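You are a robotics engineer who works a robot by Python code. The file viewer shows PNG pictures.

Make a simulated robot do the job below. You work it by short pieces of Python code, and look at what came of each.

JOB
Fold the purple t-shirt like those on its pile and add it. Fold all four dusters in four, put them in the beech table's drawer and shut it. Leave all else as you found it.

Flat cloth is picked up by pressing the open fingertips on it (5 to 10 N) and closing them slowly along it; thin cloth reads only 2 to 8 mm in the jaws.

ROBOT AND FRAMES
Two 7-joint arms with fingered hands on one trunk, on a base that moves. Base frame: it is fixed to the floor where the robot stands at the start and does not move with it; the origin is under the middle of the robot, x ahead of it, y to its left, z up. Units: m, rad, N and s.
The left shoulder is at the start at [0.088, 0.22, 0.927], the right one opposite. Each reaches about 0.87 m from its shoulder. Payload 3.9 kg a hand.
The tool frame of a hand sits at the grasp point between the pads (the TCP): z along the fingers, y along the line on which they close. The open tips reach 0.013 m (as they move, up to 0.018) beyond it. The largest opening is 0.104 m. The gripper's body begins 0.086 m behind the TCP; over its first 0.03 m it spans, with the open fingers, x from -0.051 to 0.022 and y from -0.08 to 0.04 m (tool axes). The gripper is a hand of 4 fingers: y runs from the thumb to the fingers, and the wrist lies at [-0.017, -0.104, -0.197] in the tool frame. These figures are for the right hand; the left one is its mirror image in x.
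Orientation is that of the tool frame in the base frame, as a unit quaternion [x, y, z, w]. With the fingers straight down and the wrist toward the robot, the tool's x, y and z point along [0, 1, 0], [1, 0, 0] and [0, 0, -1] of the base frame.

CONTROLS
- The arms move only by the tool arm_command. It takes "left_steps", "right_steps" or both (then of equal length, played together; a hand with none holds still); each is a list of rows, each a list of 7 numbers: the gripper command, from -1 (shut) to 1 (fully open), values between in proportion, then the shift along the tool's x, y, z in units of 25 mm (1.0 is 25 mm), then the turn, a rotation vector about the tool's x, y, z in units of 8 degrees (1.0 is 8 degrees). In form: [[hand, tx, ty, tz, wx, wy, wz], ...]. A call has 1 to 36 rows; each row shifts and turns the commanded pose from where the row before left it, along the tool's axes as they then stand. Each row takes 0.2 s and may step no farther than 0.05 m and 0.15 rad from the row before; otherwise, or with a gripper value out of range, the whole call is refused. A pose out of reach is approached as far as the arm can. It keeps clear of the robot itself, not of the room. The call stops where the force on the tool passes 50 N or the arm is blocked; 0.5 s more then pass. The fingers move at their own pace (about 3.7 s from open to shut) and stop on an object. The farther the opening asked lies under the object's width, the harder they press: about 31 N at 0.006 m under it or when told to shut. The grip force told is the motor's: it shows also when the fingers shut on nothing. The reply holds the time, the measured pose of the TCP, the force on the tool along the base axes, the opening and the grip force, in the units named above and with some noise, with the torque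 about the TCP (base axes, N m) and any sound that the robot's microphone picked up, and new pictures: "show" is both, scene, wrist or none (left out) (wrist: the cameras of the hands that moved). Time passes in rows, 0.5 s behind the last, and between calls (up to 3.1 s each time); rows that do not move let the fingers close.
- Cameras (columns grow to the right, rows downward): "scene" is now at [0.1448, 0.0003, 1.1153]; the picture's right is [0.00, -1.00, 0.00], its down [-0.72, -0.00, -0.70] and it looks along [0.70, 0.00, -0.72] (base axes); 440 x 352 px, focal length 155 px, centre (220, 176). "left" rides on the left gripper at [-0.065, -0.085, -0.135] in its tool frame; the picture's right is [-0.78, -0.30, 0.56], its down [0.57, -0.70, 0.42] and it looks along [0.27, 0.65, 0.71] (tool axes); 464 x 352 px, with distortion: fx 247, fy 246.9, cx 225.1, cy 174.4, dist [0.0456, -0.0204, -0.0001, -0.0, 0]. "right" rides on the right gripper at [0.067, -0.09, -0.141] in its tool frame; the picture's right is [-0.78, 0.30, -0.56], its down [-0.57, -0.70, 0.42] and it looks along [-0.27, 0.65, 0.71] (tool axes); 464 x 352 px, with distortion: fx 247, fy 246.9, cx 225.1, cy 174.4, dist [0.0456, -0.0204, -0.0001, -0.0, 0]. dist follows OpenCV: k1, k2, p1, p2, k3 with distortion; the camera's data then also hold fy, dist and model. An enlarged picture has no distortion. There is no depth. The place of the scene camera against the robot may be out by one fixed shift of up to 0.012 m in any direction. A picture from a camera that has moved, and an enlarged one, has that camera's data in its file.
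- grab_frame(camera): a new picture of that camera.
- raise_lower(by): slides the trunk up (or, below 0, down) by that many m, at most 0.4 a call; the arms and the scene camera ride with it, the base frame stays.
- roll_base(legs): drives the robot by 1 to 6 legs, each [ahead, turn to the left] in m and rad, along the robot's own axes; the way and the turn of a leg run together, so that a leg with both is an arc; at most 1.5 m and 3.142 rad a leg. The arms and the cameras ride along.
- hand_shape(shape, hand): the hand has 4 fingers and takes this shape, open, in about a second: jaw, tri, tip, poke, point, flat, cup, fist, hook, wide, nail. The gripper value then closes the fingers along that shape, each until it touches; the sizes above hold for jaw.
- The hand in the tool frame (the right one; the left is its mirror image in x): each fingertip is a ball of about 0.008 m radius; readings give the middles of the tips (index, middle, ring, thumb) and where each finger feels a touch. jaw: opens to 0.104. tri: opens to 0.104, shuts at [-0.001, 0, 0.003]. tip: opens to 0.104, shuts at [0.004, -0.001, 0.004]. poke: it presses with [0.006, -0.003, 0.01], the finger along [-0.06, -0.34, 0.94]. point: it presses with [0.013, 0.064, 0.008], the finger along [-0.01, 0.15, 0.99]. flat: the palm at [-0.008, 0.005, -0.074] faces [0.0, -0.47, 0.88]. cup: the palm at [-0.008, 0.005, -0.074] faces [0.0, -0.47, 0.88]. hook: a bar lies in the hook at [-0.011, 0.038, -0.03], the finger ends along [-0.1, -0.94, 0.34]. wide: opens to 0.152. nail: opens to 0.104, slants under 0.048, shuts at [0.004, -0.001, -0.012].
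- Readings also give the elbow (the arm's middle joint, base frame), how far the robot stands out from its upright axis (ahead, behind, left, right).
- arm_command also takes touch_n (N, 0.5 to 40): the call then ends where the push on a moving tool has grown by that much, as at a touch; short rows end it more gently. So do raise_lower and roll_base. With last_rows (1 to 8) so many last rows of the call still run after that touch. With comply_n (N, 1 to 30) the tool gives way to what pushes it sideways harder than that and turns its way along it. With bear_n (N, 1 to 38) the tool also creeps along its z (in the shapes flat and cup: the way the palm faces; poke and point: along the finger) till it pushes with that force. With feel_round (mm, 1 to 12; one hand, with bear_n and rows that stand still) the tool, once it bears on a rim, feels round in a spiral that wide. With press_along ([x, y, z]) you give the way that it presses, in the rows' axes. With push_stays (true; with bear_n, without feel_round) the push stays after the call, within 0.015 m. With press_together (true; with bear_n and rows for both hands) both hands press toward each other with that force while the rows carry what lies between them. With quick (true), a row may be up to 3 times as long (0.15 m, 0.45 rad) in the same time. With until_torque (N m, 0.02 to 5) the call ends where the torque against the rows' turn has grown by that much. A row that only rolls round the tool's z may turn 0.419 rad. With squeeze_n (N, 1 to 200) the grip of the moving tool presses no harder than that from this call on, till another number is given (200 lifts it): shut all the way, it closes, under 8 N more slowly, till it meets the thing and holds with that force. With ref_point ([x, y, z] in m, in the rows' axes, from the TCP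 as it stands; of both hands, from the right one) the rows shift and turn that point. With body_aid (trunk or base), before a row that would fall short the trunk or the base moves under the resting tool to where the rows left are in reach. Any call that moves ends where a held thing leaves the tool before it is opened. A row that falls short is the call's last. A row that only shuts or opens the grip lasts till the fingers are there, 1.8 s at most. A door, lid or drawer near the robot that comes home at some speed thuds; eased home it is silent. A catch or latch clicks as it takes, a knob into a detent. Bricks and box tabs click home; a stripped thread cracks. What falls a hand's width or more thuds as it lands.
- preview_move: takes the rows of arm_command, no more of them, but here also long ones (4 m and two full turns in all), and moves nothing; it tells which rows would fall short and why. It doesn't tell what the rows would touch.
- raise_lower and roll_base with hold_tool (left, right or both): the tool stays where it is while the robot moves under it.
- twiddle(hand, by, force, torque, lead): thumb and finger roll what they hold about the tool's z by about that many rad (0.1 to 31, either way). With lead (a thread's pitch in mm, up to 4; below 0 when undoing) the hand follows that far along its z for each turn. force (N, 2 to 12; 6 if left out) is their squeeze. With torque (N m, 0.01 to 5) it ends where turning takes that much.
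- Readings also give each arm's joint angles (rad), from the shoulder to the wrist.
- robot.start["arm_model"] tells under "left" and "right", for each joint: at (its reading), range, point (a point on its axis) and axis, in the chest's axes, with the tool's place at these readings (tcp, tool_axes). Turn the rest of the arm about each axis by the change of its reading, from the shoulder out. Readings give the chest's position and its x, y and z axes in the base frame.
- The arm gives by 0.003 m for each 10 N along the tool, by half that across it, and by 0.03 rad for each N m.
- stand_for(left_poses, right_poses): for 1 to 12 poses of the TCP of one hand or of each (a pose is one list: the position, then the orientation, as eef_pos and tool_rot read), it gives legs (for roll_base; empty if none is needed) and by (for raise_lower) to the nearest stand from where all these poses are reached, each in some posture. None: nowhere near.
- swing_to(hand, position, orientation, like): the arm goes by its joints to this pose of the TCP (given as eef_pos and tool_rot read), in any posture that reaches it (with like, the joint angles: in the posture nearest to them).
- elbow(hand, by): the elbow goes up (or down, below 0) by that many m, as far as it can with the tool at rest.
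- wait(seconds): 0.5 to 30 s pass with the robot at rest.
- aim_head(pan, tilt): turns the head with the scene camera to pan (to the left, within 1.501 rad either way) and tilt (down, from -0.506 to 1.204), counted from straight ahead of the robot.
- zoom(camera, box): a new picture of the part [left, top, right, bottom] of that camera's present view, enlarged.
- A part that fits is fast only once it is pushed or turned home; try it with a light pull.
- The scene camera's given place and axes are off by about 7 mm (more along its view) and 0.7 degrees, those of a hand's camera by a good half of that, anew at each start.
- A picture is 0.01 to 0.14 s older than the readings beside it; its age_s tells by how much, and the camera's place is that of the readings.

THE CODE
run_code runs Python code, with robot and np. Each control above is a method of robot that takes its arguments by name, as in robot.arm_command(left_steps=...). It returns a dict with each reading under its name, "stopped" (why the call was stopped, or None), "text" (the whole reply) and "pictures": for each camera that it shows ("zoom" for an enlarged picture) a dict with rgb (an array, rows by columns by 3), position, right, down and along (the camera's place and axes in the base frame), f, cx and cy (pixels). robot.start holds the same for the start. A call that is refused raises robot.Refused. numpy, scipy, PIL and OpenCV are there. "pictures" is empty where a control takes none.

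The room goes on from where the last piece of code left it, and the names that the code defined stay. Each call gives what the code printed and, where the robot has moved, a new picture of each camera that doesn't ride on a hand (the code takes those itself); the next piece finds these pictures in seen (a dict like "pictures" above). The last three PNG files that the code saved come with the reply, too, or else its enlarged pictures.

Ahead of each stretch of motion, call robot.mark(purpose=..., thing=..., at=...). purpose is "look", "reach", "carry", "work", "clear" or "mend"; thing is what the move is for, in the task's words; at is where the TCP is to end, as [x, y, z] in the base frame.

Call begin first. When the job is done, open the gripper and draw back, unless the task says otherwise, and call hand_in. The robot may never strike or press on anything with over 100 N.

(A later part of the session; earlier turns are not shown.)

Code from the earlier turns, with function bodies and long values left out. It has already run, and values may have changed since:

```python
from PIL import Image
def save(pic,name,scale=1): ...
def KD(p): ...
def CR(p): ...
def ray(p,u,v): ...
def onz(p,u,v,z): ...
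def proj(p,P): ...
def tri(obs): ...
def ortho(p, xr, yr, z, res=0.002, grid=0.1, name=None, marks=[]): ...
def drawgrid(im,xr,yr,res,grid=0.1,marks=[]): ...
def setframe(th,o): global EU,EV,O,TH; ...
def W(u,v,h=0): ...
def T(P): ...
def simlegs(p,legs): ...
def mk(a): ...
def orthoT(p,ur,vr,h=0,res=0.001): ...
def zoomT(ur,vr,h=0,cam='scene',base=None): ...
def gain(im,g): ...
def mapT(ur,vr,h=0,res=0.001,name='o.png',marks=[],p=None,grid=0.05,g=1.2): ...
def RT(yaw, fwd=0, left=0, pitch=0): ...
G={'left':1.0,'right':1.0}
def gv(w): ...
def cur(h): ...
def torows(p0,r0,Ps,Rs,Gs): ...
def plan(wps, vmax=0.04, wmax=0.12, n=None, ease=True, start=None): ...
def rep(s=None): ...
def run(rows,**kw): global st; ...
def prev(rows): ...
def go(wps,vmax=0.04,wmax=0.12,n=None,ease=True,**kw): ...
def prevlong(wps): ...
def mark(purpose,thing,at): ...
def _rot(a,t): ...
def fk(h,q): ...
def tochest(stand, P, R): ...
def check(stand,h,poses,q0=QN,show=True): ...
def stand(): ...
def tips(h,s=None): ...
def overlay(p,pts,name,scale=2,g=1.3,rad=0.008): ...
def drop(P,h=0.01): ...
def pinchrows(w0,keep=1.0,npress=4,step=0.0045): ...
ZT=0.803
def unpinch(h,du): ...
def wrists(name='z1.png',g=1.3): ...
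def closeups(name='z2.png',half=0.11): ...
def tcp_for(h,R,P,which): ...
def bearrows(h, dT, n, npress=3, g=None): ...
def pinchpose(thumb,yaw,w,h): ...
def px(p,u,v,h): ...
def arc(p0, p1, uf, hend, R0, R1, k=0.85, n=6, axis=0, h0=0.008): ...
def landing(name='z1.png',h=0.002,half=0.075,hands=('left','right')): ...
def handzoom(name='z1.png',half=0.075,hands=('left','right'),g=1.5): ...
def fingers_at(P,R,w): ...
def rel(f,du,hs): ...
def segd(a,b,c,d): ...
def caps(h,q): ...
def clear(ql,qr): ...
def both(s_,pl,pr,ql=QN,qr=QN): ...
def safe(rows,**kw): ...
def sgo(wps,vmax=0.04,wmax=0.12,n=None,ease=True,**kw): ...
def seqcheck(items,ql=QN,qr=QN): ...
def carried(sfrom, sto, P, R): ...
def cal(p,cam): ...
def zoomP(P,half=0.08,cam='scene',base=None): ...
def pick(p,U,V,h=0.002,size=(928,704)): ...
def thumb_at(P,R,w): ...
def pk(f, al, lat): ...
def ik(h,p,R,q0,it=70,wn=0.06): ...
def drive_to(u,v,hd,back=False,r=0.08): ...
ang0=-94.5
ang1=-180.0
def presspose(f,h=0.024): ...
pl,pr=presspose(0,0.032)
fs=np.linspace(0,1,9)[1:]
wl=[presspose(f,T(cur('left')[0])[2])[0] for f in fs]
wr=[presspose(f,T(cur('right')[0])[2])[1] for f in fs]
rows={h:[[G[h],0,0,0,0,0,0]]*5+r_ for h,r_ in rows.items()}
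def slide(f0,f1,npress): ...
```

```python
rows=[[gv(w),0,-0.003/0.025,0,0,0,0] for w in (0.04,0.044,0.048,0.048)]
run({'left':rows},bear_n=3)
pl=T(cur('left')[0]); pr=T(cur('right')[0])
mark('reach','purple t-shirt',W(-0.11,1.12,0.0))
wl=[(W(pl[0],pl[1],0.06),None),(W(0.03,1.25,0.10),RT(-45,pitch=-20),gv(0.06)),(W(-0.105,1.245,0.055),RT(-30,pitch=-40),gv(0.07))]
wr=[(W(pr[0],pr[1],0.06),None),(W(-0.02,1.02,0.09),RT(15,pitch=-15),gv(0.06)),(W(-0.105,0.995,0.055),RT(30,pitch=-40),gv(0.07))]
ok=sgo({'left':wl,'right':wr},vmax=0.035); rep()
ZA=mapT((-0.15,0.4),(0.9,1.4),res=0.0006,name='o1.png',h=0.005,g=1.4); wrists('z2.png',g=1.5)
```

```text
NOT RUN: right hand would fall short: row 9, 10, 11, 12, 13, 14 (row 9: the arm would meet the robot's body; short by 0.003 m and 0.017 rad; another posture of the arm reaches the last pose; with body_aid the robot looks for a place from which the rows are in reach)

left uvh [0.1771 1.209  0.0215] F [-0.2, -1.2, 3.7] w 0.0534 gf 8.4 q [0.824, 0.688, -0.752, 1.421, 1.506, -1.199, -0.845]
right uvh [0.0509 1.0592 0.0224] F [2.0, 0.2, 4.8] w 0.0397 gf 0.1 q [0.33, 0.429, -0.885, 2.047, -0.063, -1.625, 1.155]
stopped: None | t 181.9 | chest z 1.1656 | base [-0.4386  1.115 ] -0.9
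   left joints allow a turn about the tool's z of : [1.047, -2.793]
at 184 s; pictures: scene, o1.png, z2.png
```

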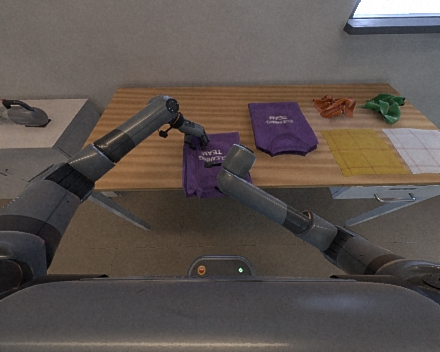

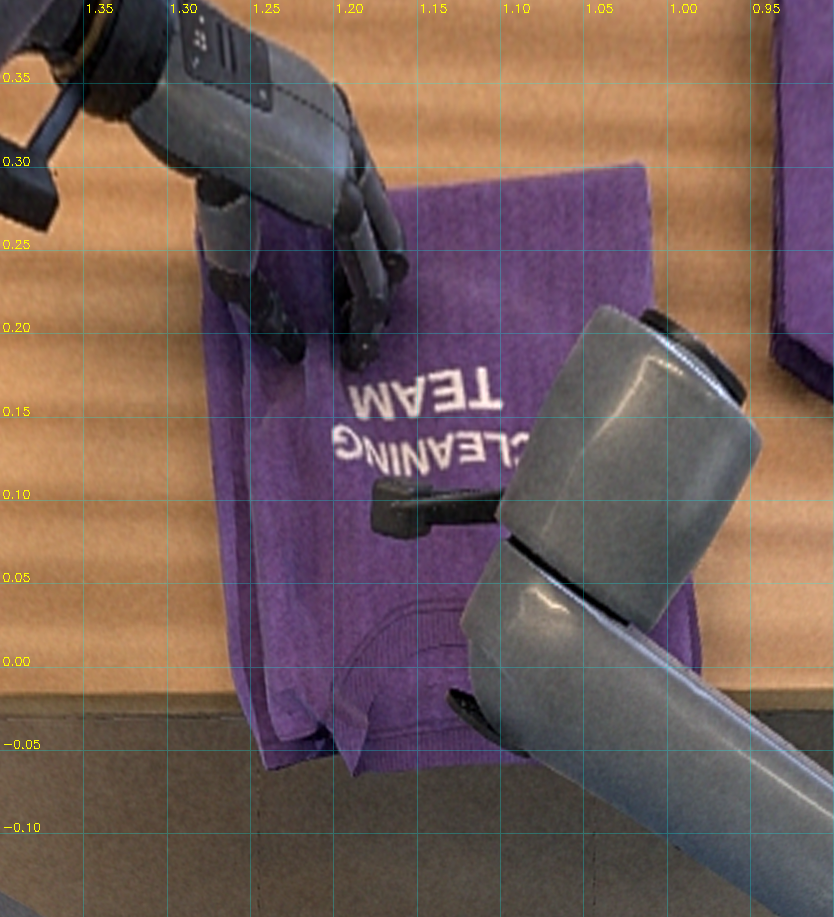

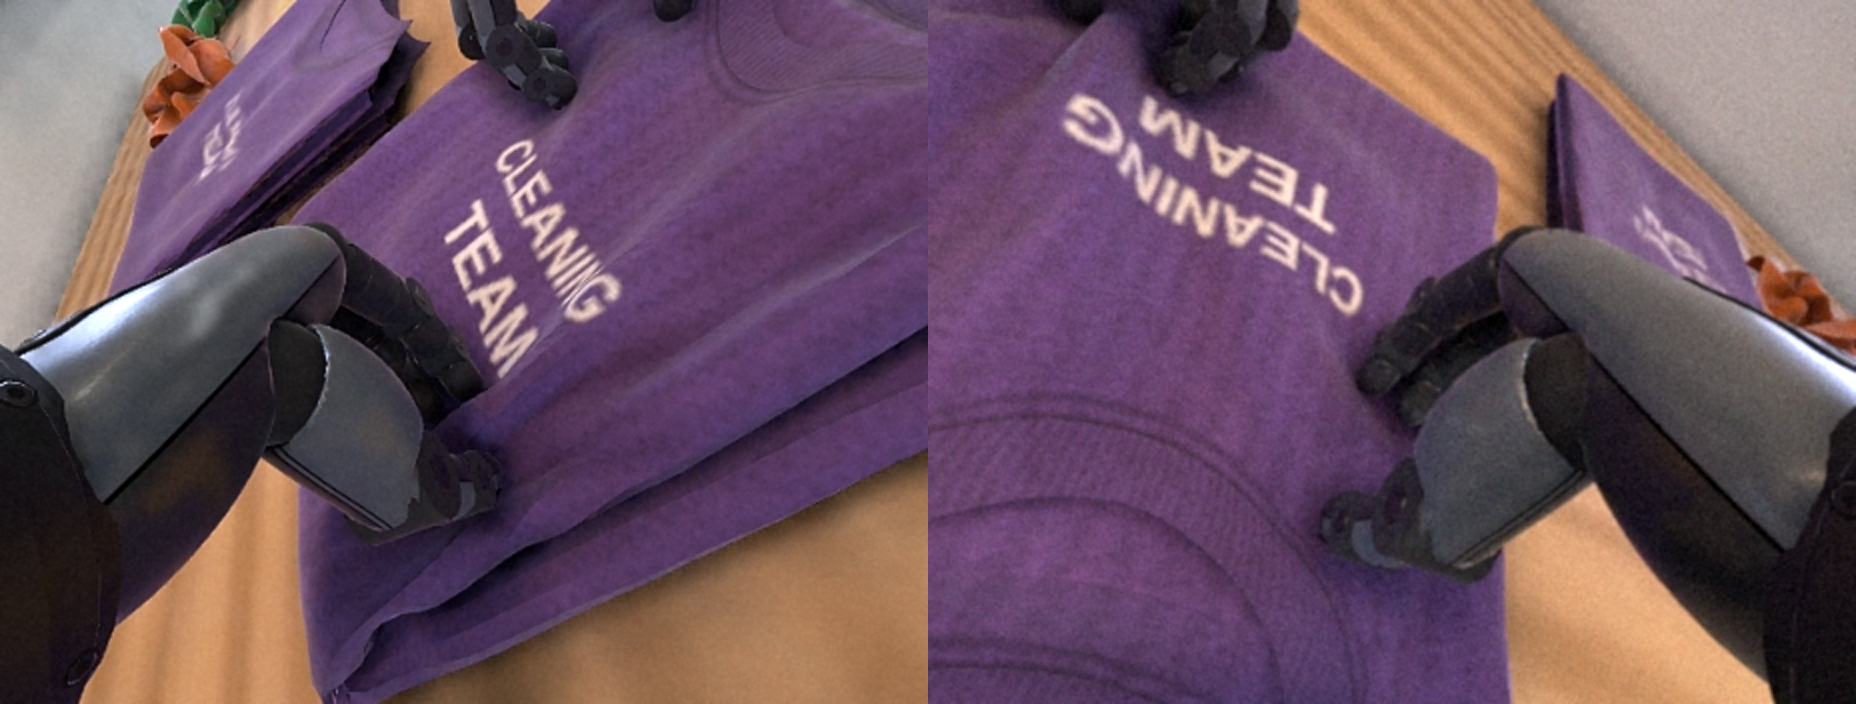

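```python
pl=T(cur('left')[0]); pr=T(cur('right')[0])
for yw,pt,ub in [(40,-40,-0.10),(45,-45,-0.09),(35,-45,-0.085),(50,-50,-0.09)]:
    wl=[(W(pl[0],pl[1],0.06),None),(W(0.03,1.27,0.10),RT(-55,pitch=-20)),(W(ub,1.26,0.05),RT(-yw,pitch=pt)),(W(ub,1.25,-0.005),),(W(-0.03,1.215,0.005),)]
    wr=[(W(pr[0],pr[1],0.06),None),(W(0.0,0.98,0.09),RT(yw-10,pitch=-15)),(W(ub,0.97,0.05),RT(yw,pitch=pt)),(W(ub,0.98,-0.005),),(W(-0.03,1.02,0.005),)]
    rows=plan({'left':wl,'right':wr},vmax=0.04); print(yw,pt,ub,len(rows['left']),prev(rows).split('left fingertips')[0])
```

```text
40 -40 -0.1 17 every row is in reach

45 -45 -0.09 18 every row is in reach

35 -45 -0.085 17 every row is in reach

50 -50 -0.09 19 every row is in reach
at 184 s; pictures: scene
```

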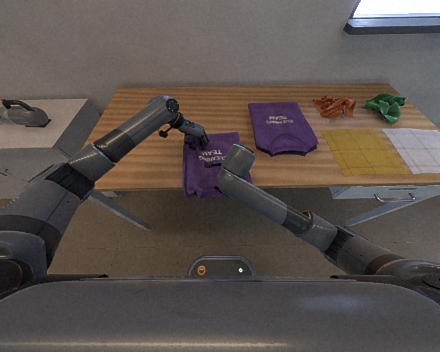

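```python
yw,pt=35,-45
wl=[(W(pl[0],pl[1],0.06),None),(W(0.03,1.27,0.10),RT(-55,pitch=-20),gv(0.06)),(W(-0.088,1.26,0.055),RT(-yw,pitch=pt),gv(0.075))]
wr=[(W(pr[0],pr[1],0.06),None),(W(0.0,0.98,0.09),RT(yw-10,pitch=-15),gv(0.06)),(W(-0.088,0.97,0.055),RT(yw,pitch=pt),gv(0.075))]
ok=sgo({'left':wl,'right':wr},vmax=0.035); rep()
ZA=mapT((-0.15,0.4),(0.9,1.4),res=0.0006,name='o1.png',h=0.005,g=1.4)
Lw=cal(robot.grab_frame(camera='left')['pictures']['left'],'left'); Rw=cal(robot.grab_frame(camera='right')['pictures']['right'],'right')
Image.fromarray(np.hstack([overlay(Lw,[],None,g=1.7),overlay(Rw,[],None,g=1.7)])).save('z2.png')
```

```text
NOT RUN: right hand would fall short: row 9, 10, 11, 12, 13, 14 (row 9: the arm would meet the robot's body; short by 0.01 m and 0.087 rad; another posture of the arm reaches the last pose; with body_aid the robot looks for a place from which the rows are in reach)

left uvh [0.1771 1.209  0.0215] F [-0.2, -1.2, 3.7] w 0.0534 gf 8.4 q [0.824, 0.688, -0.752, 1.421, 1.506, -1.199, -0.845]
right uvh [0.0509 1.0592 0.0224] F [2.0, 0.2, 4.8] w 0.0397 gf 0.1 q [0.33, 0.429, -0.885, 2.047, -0.063, -1.625, 1.155]
stopped: None | t 181.9 | chest z 1.1656 | base [-0.4386  1.115 ] -0.9
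   left joints allow a turn about the tool's z of : [1.047, -2.793]
at 184 s; pictures: scene, o1.png, z2.png
```

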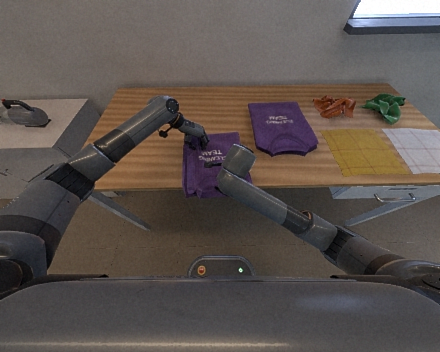

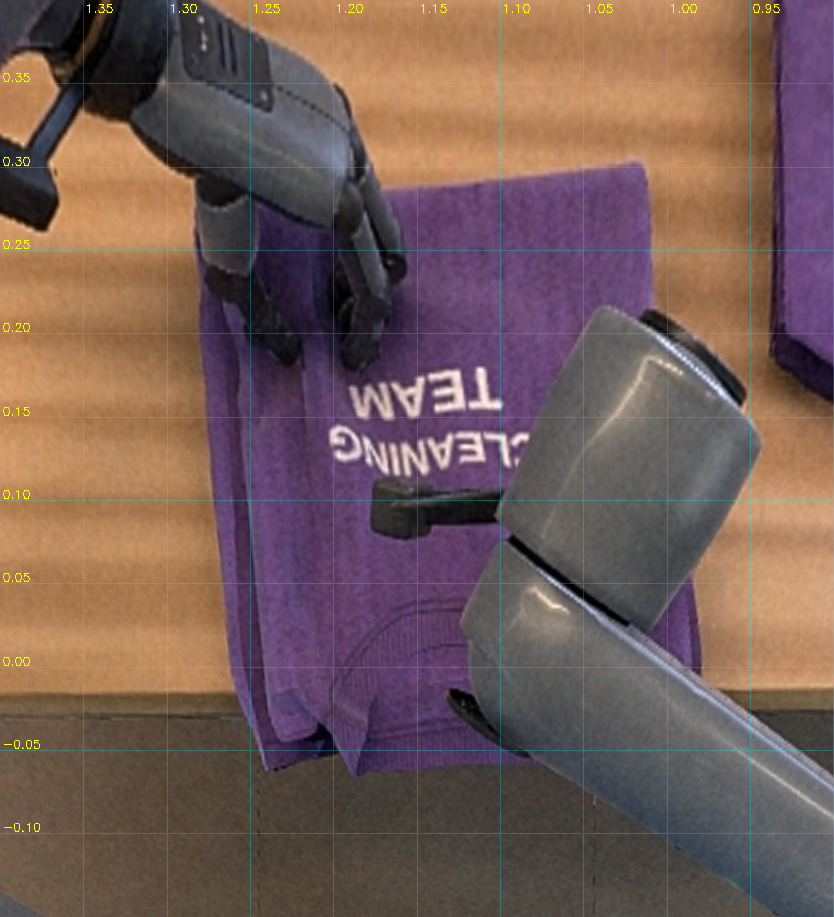

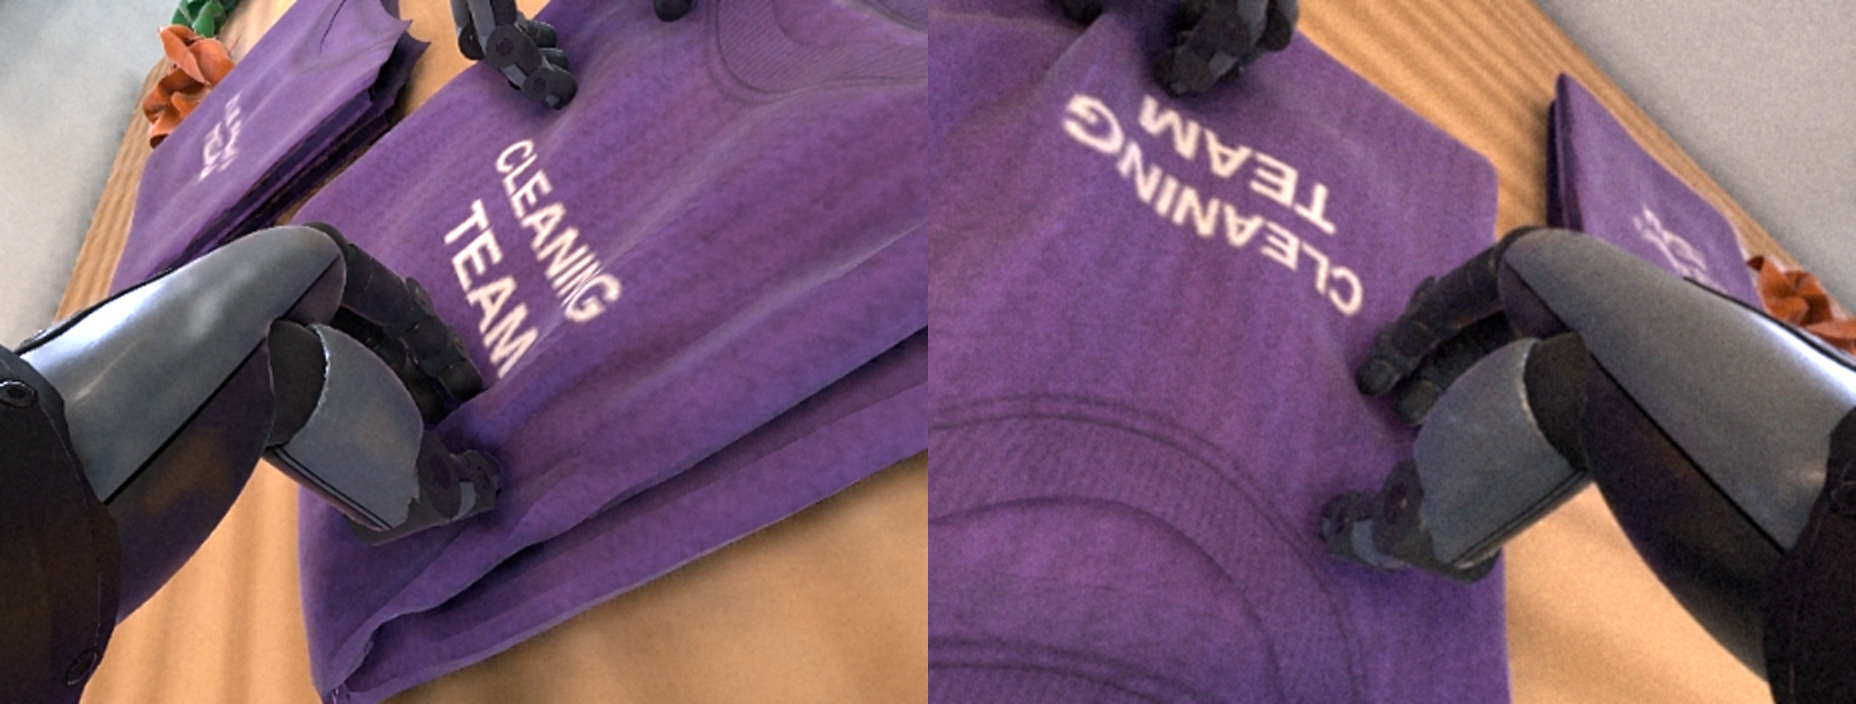

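```python
ok=sgo({'left':[(W(pl[0],pl[1],0.06),None),(W(0.10,1.25,0.09),RT(-55,pitch=-20),gv(0.06))],'right':[(W(pr[0],pr[1],0.06),None),(W(0.07,1.0,0.09),RT(15,pitch=-20),gv(0.06))]},vmax=0.035)
if ok:
    st=robot.roll_base(legs=[[-0.09,0.0]])
    yw,pt=22,-48
    ok=sgo({'left':[(W(-0.095,1.25,0.055),RT(-yw,pitch=pt),gv(0.075))],'right':[(W(-0.095,0.985,0.055),RT(yw,pitch=pt),gv(0.075))]},vmax=0.035)
rep()
ZA=mapT((-0.15,0.4),(0.9,1.4),res=0.0006,name='o1.png',h=0.005,g=1.4)
Lw=cal(robot.grab_frame(camera='left')['pictures']['left'],'left'); Rw=cal(robot.grab_frame(camera='right')['pictures']['right'],'right')
Image.fromarray(np.hstack([overlay(Lw,[],None,g=1.7),overlay(Rw,[],None,g=1.7)])).save('z2.png')
```

```text
left uvh [-0.0954  1.2508  0.0558] F [0.3, -0.7, 0.7] w 0.0755 gf 0.0 q [-0.691, 0.328, -0.428, 2.367, 0.19, -0.131, -0.162]
right uvh [-0.0953  0.9849  0.0548] F [0.2, -0.6, 0.1] w 0.0768 gf 0.0 q [-0.627, 0.384, -0.396, 2.168, -0.84, 0.058, 0.949]
stopped: None | t 190.3 | chest z 1.1647 | base [-0.5336  1.1163] -0.9
   left joints allow a turn about the tool's z of : [1.571, -0.349]
   right joints allow a turn about the tool's z of : [0.524, -5.585]
at 190 s; pictures: scene, o1.png, z2.png
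```

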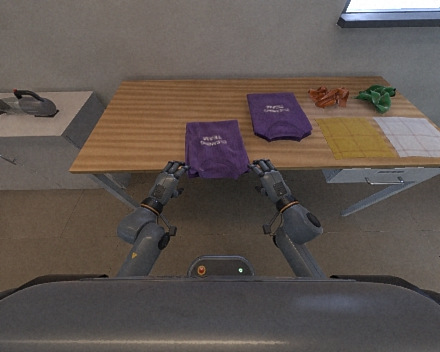

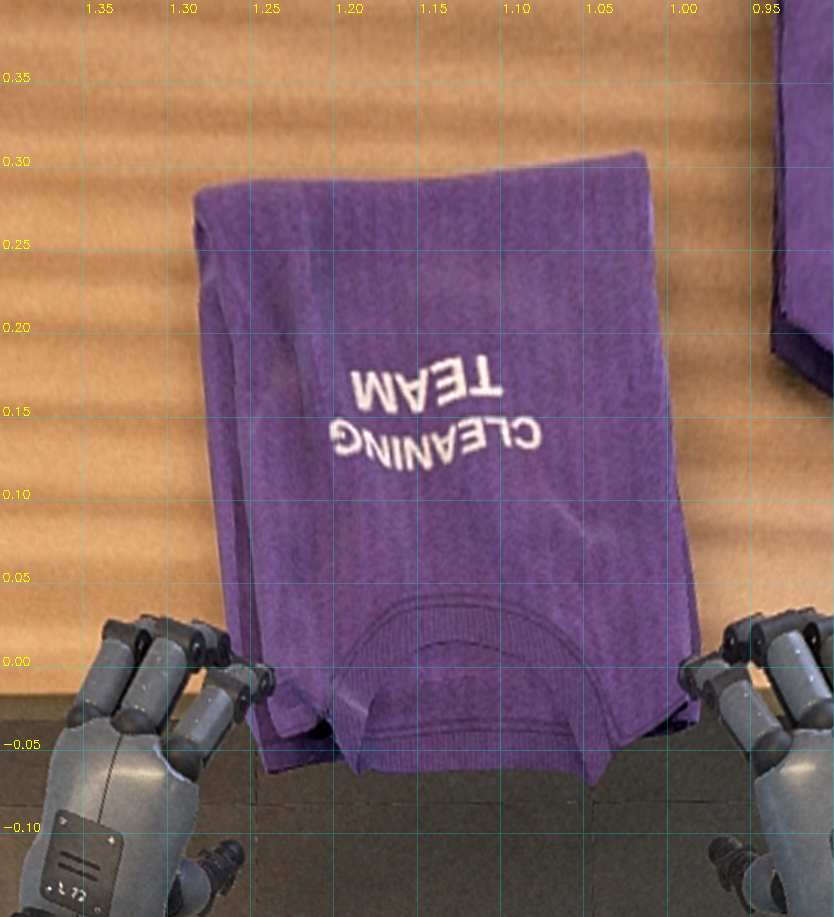

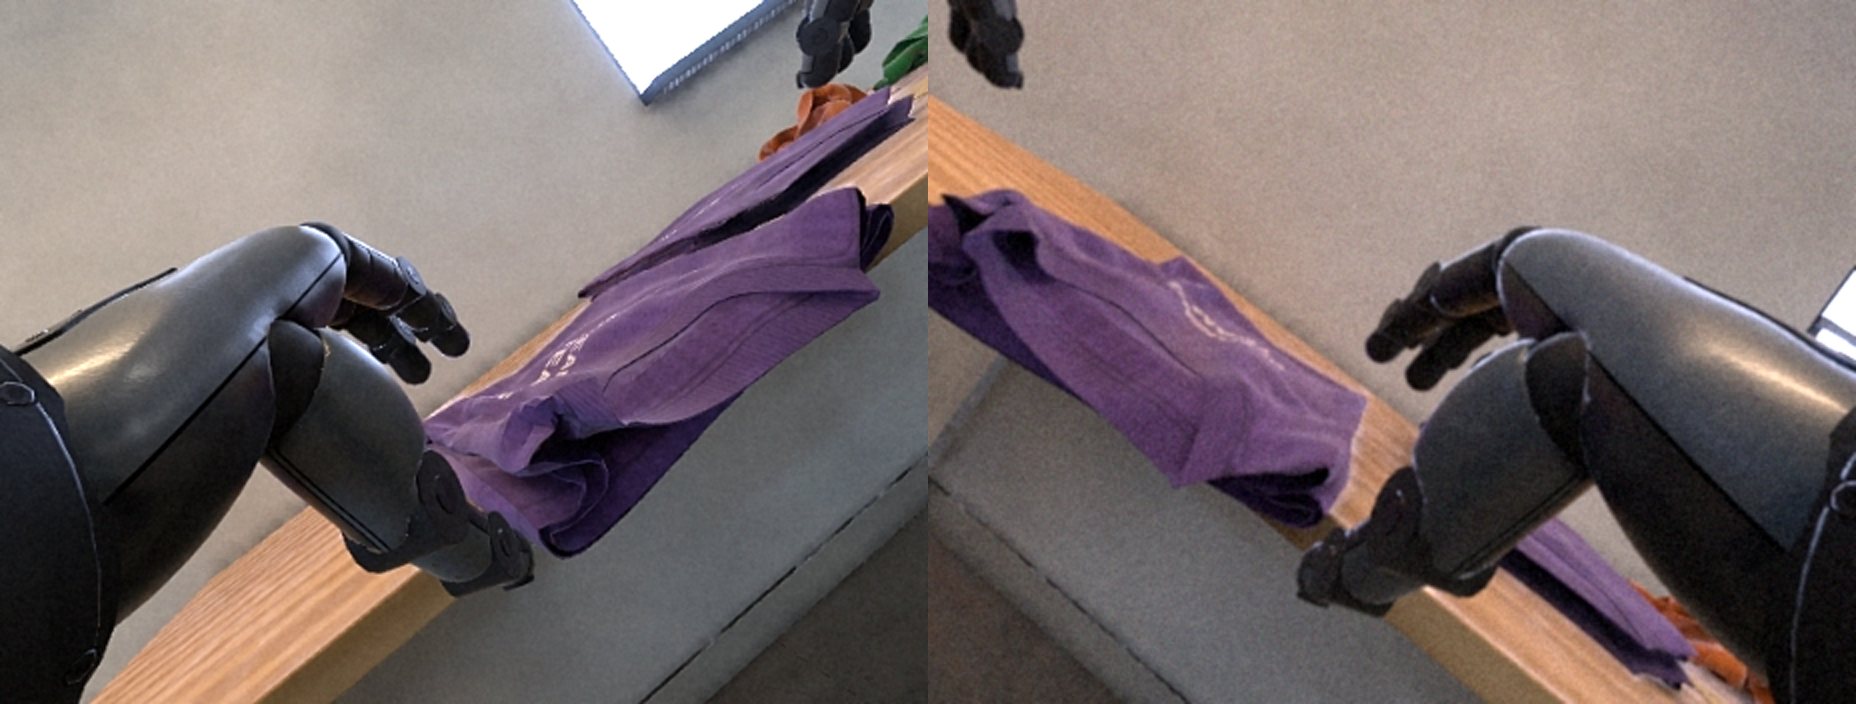

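```python
def mp(p,u,v,h): uv=px(p,u,v,h); return (p,uv[0],uv[1])
X,e=tri([(Lw,280,277.5),mp(ZA,-0.063,1.238,0.005)]); print('left hem corner',T(X),e)
X,e=tri([(Rw,195,263.5),mp(ZA,-0.035,0.984,0.005)]); print('right hem corner',T(X),e)
X,e=tri([(Rw,(1185-928)/2,243),(Lw,439,146.5),mp(ZA,-0.072,1.044,0.005)]); print('right neck tip',T(X),e)
for a in [(330,600),(130,690),(400,565)]: print('L edge',T(onz(Lw,a[0]/2,a[1]/2,ZT)))
for a in [(1335,517),(1430,590),(1570,700)]: print('R edge',T(onz(Rw,(a[0]-928)/2,a[1]/2,ZT)))
pts=[W(-0.01,v,0) for v in np.arange(0.8,1.45,0.02)]+[W(-0.01,v,-0.03) for v in np.arange(0.8,1.45,0.02)]
Image.fromarray(np.hstack([overlay(Lw,pts,None,g=1.7,rad=0.001),overlay(Rw,pts,None,g=1.7,rad=0.001)])).save('z2.png')
```

```text
left hem corner [-0.0472  1.2445 -0.0198] [0.0009, 0.0009]
right hem corner [-0.0295  0.9829 -0.0035] [0.0009, 0.0009]
right neck tip [-0.049   1.0445 -0.0209] [0.0005, 0.0076, 0.0077]
L edge [0.0615 1.3754 0.    ]
L edge [0.271  1.6543 0.    ]
L edge [0.0253 1.32   0.    ]
R edge [-0.0134  0.9797  0.    ]
R edge [-0.0086  0.9187  0.    ]
R edge [-0.004   0.8328  0.    ]
at 190 s; pictures: z2.png
```

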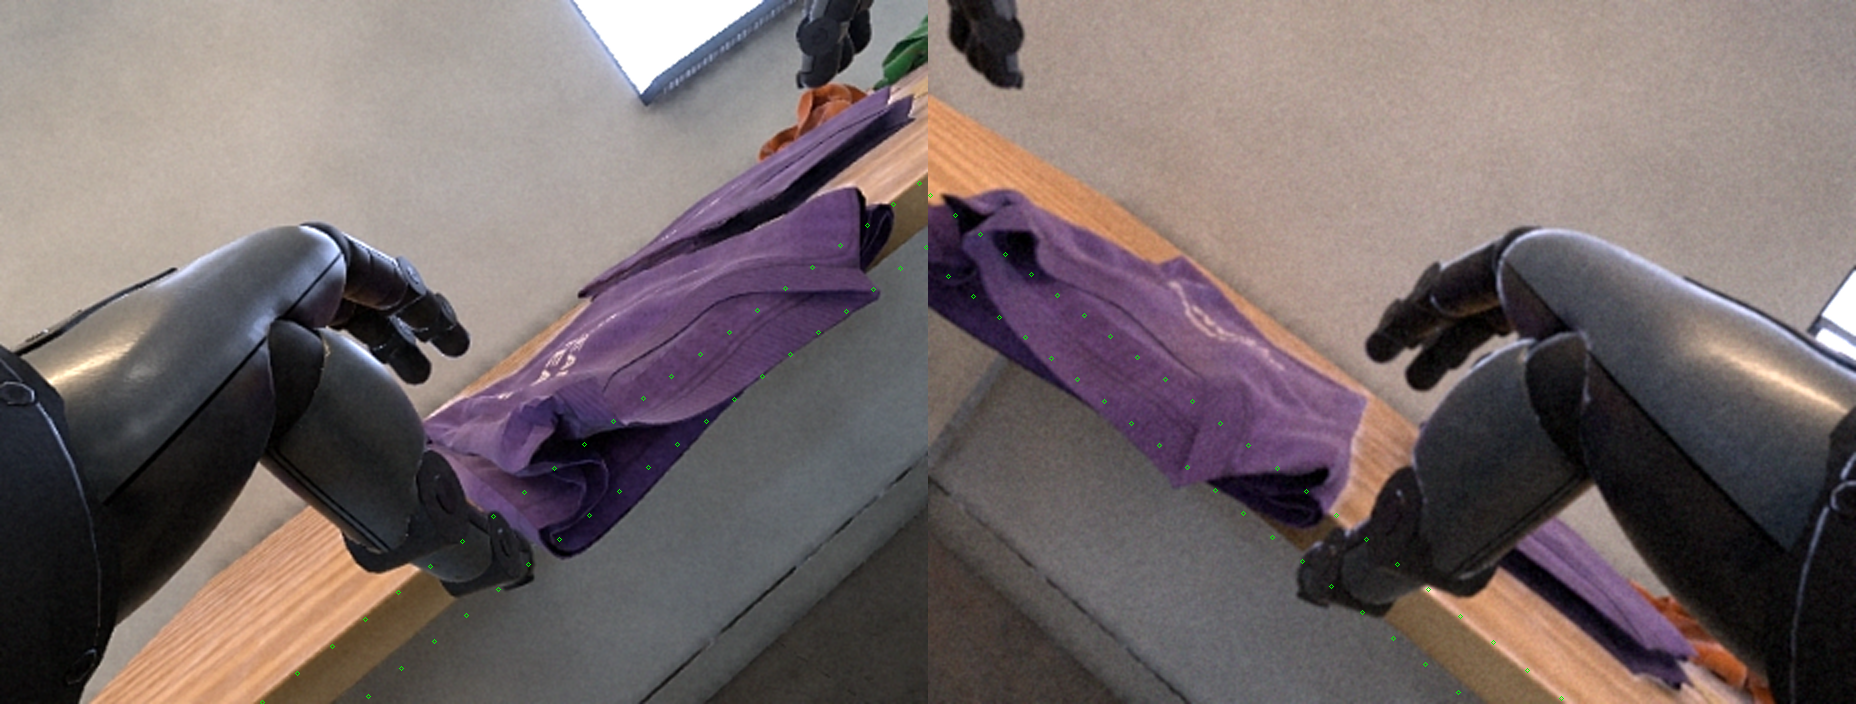

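```python
RLg,RRg=RT(-22,pitch=-48),RT(22,pitch=-48); wo=0.095
pf=fingers_at(W(0.034,1.032,0.030),RRg,wo); print(T(pf))
ok=sgo({'left':[(W(-0.055,1.232,0.005),RLg,gv(wo)),(W(-0.02,1.22,0.0),),(W(-0.002,1.222,0.0),)],
        'right':[(W(-0.05,1.005,0.012),RRg,gv(wo)),(W(-0.015,1.015,0.004),),(pf,)]},vmax=0.02,touch_n=8); rep()
dn=[float(x) for x in cur('right')[1].inv().apply([0,0,-1])]
mark('work','purple t-shirt',pf-[0.02,0,0.01])
run({'right':bearrows('right',(-0.022,0.0),4,5)},bear_n=4,press_along=dn); rep(); print([T(x) for x in tips('right')])
wrists('z2.png',g=1.7); ZA=mapT((-0.15,0.4),(0.9,1.4),res=0.0006,name='o1.png',h=0.005,g=1.4)
```

```text
[-0.0032  1.017  -0.0086]
left uvh [-0.001   1.2213 -0.0007] F [0.1, -0.8, 0.6] w 0.0922 gf 0.0 q [-0.358, 0.185, -0.412, 1.99, 0.223, -0.113, -0.176]
right uvh [-0.0032  1.017  -0.008 ] F [-0.1, -0.5, 0.1] w 0.0925 gf 0.1 q [-0.318, 0.18, -0.391, 1.772, -0.803, 0.098, 0.852]
stopped: None | t 195.8 | chest z 1.1647 | base [-0.5337  1.1163] -0.9
   left joints allow a turn about the tool's z of : [4.189, -0.175]
   right joints allow a turn about the tool's z of : [0.175, -5.585]
left uvh [-0.0014  1.2213 -0.0004] F [0.1, -0.9, 0.7] w 0.0922 gf 0.2 q [-0.358, 0.185, -0.412, 1.99, 0.222, -0.112, -0.176]
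right uvh [-0.0251  1.0174 -0.0215] F [0.9, -0.5, 1.2] w 0.0928 gf 0.1 q [-0.396, 0.131, -0.377, 1.778, -0.813, 0.161, 0.792]
stopped: None | t 198.2 | chest z 1.1647 | base [-0.5336  1.1163] -0.9
   right joints allow a turn about the tool's z of : [0.175, -5.585]
[array([0.0075, 1.0432, 0.0152]), array([0.0157, 1.0223, 0.0161]), array([0.023 , 1.0006, 0.0192]), array([-0.058 ,  1.0047, -0.0647])]
at 198 s; pictures: scene, z2.png, o1.png
```

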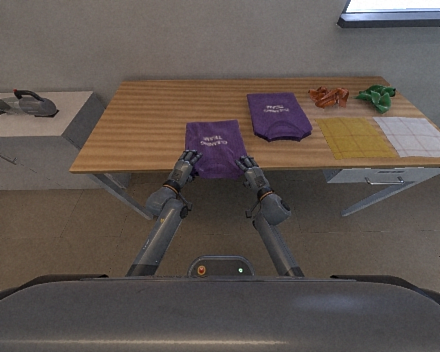

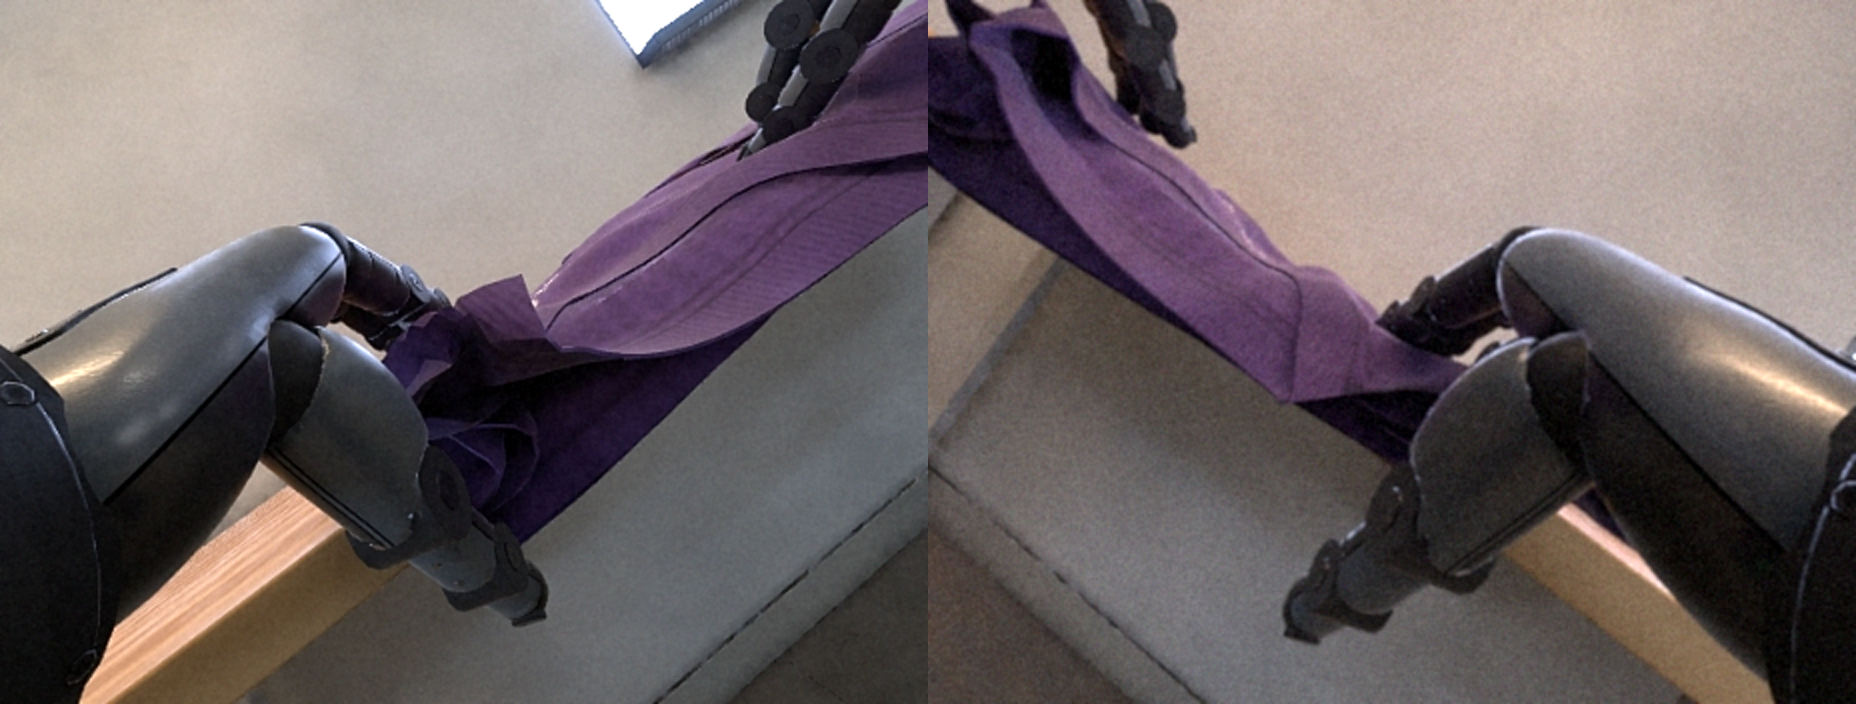

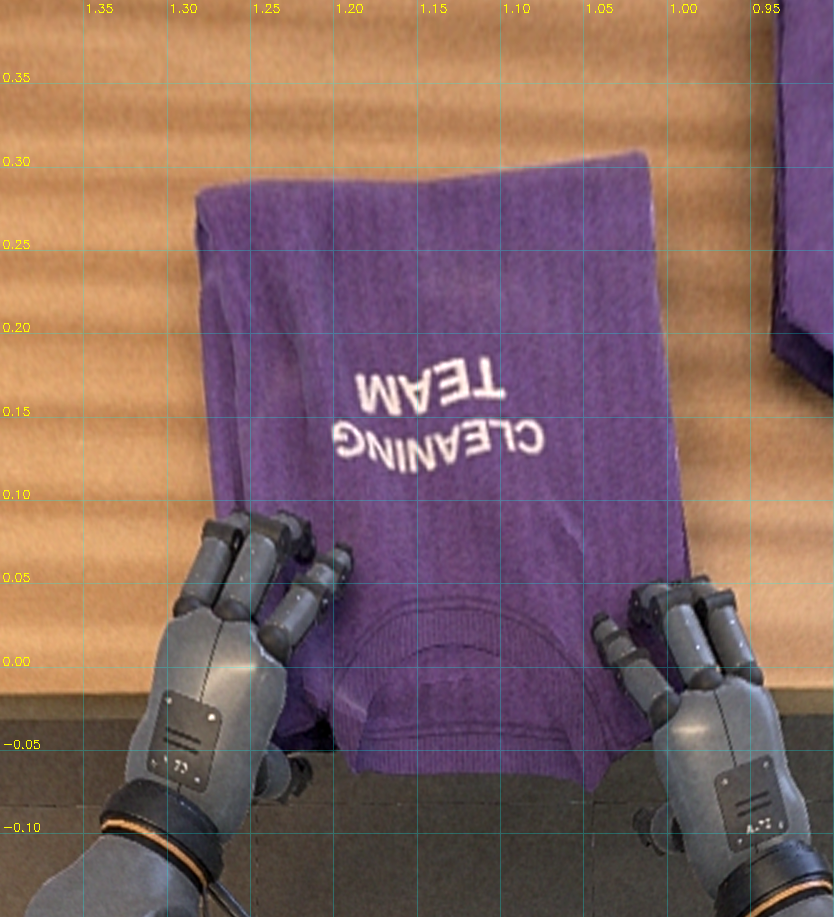

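```python
run({'right':bearrows('right',(-0.017,0.0),3,3)},bear_n=4,press_along=dn); rep(); print([T(x) for x in tips('right')])
wrists('z2.png',g=1.7); ZA=mapT((-0.15,0.4),(0.9,1.4),res=0.0006,name='o1.png',h=0.005,g=1.4)
```

```text
left uvh [-0.0015  1.2213 -0.0004] F [0.0, -0.9, 0.8] w 0.0922 gf 0.0 q [-0.358, 0.185, -0.412, 1.99, 0.222, -0.112, -0.176]
right uvh [-0.0419  1.018  -0.0257] F [1.5, -0.5, 3.1] w 0.0912 gf 0.1 q [-0.454, 0.112, -0.375, 1.799, -0.817, 0.192, 0.761]
stopped: None | t 200.0 | chest z 1.1647 | base [-0.5336  1.1163] -0.9
   right joints allow a turn about the tool's z of : [0.175, -5.585]
[array([-0.0085,  1.0448,  0.0133]), array([-0.0012,  1.0234,  0.0145]), array([0.0055, 1.0005, 0.0161]), array([-0.0748,  1.0052, -0.0689])]
at 201 s; pictures: scene, z2.png, o1.png
```

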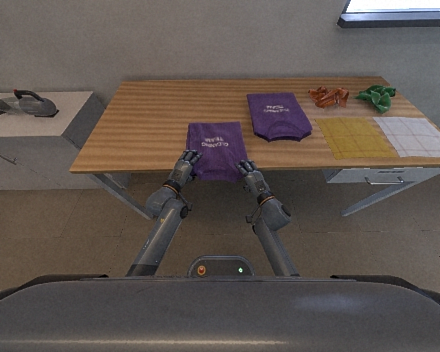

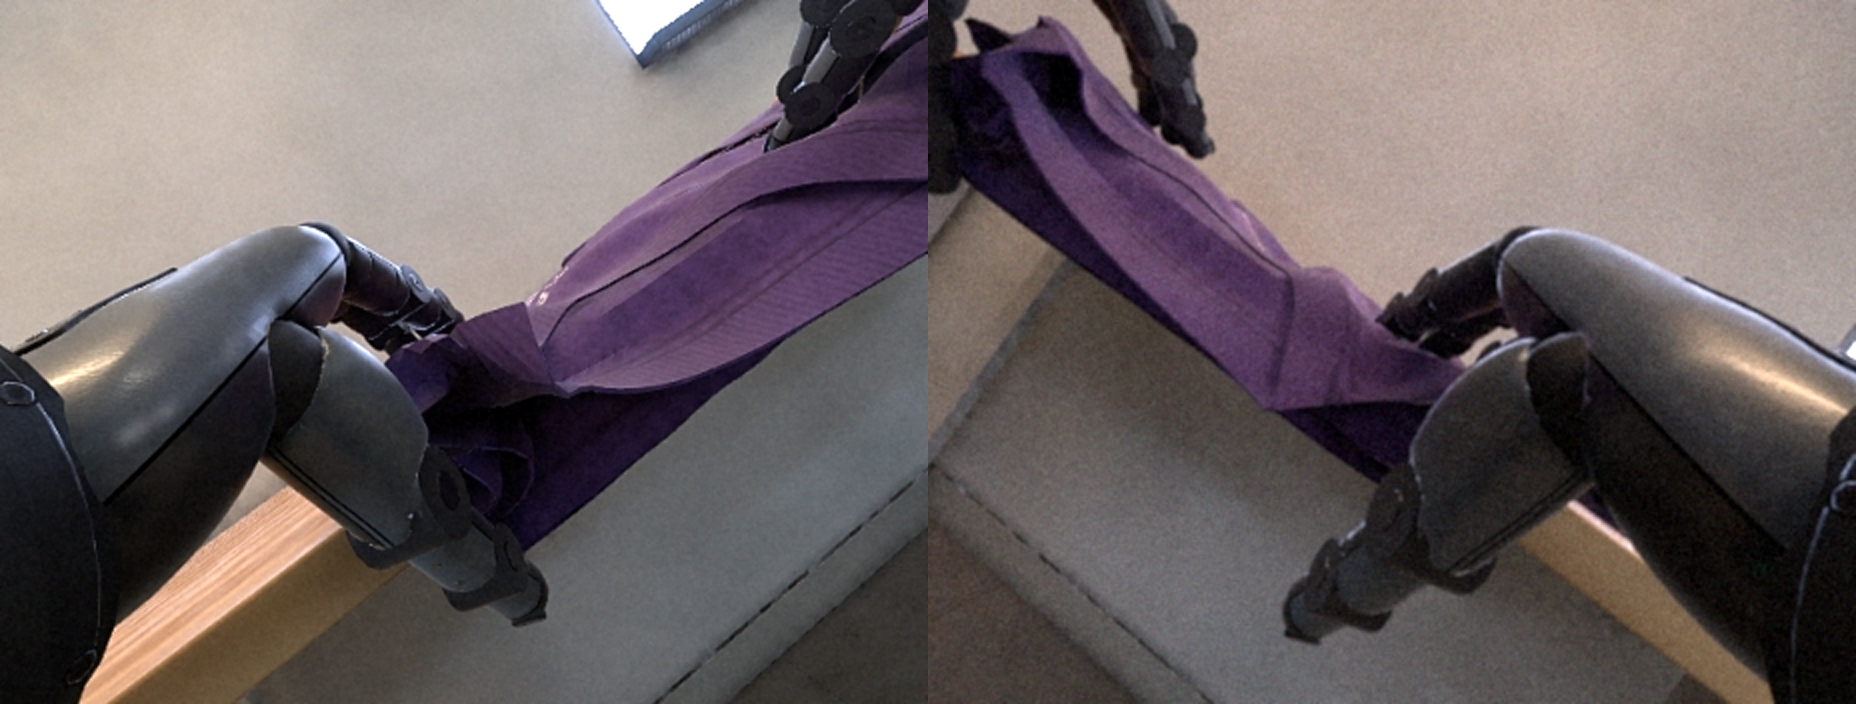

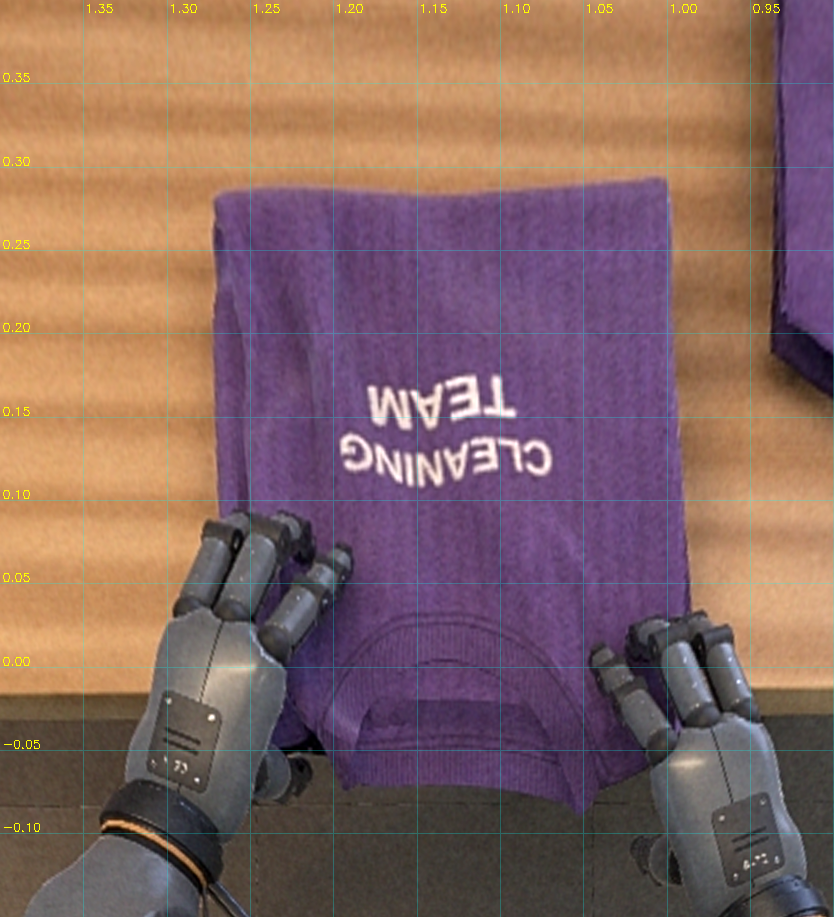

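```python
go({'right':[(W(-0.035,1.02,-0.008),RRg),(W(-0.002,1.027,-0.002),)]},vmax=0.015)
mark('reach','purple t-shirt',W(-0.022,1.12,0.02))
rows=plan({'left':[(W(-0.023,1.219,0.019),RLg,-1)],'right':[(W(-0.023,1.026,0.019),RRg,-1)]},n=17,ease=False)
rows={h:r_+[[-1,0,0,0,0,0,0]]*3 for h,r_ in rows.items()}
run(rows,squeeze_n=24); rep(); print(st['left_fingertips'],st['right_fingertips'])
wrists('z2.png',g=1.7); ZA=mapT((-0.15,0.4),(0.9,1.4),res=0.0006,name='o1.png',h=0.005,g=1.4)
```

```text
left uvh [-0.0229  1.2184  0.021 ] F [1.4, -1.5, 3.7] w 0.0 gf 24.0 q [-0.429, 0.194, -0.431, 2.1, 0.188, -0.154, -0.175]
right uvh [-0.023   1.0253  0.0192] F [0.8, 0.0, 1.6] w 0.0 gf 24.2 q [-0.372, 0.227, -0.447, 1.902, -0.798, 0.014, 0.855]
stopped: None | t 206.8 | chest z 1.1647 | base [-0.5336  1.1163] -0.9
   right_mean force : [0.85, -0.1, 1.04]
   right joints allow a turn about the tool's z of : [0.349, -5.76]
   left joints allow a turn about the tool's z of : [2.443, -0.175]
   left_mean force : [1.13, -1.21, 2.83]
[[-0.0077, 0.0099, 0.0045], [0.0111, 0.0089, 0.006], [0.03, 0.0018, 0.0011], [-0.0007, -0.0116, 0.0035]] [[0.0079, 0.0073, 0.0053], [-0.0109, 0.0072, 0.0038], [-0.0303, 0.0016, 0.0006], [-0.0005, -0.0117, 0.0026]]
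at 207 s; pictures: scene, z2.png, o1.png
```

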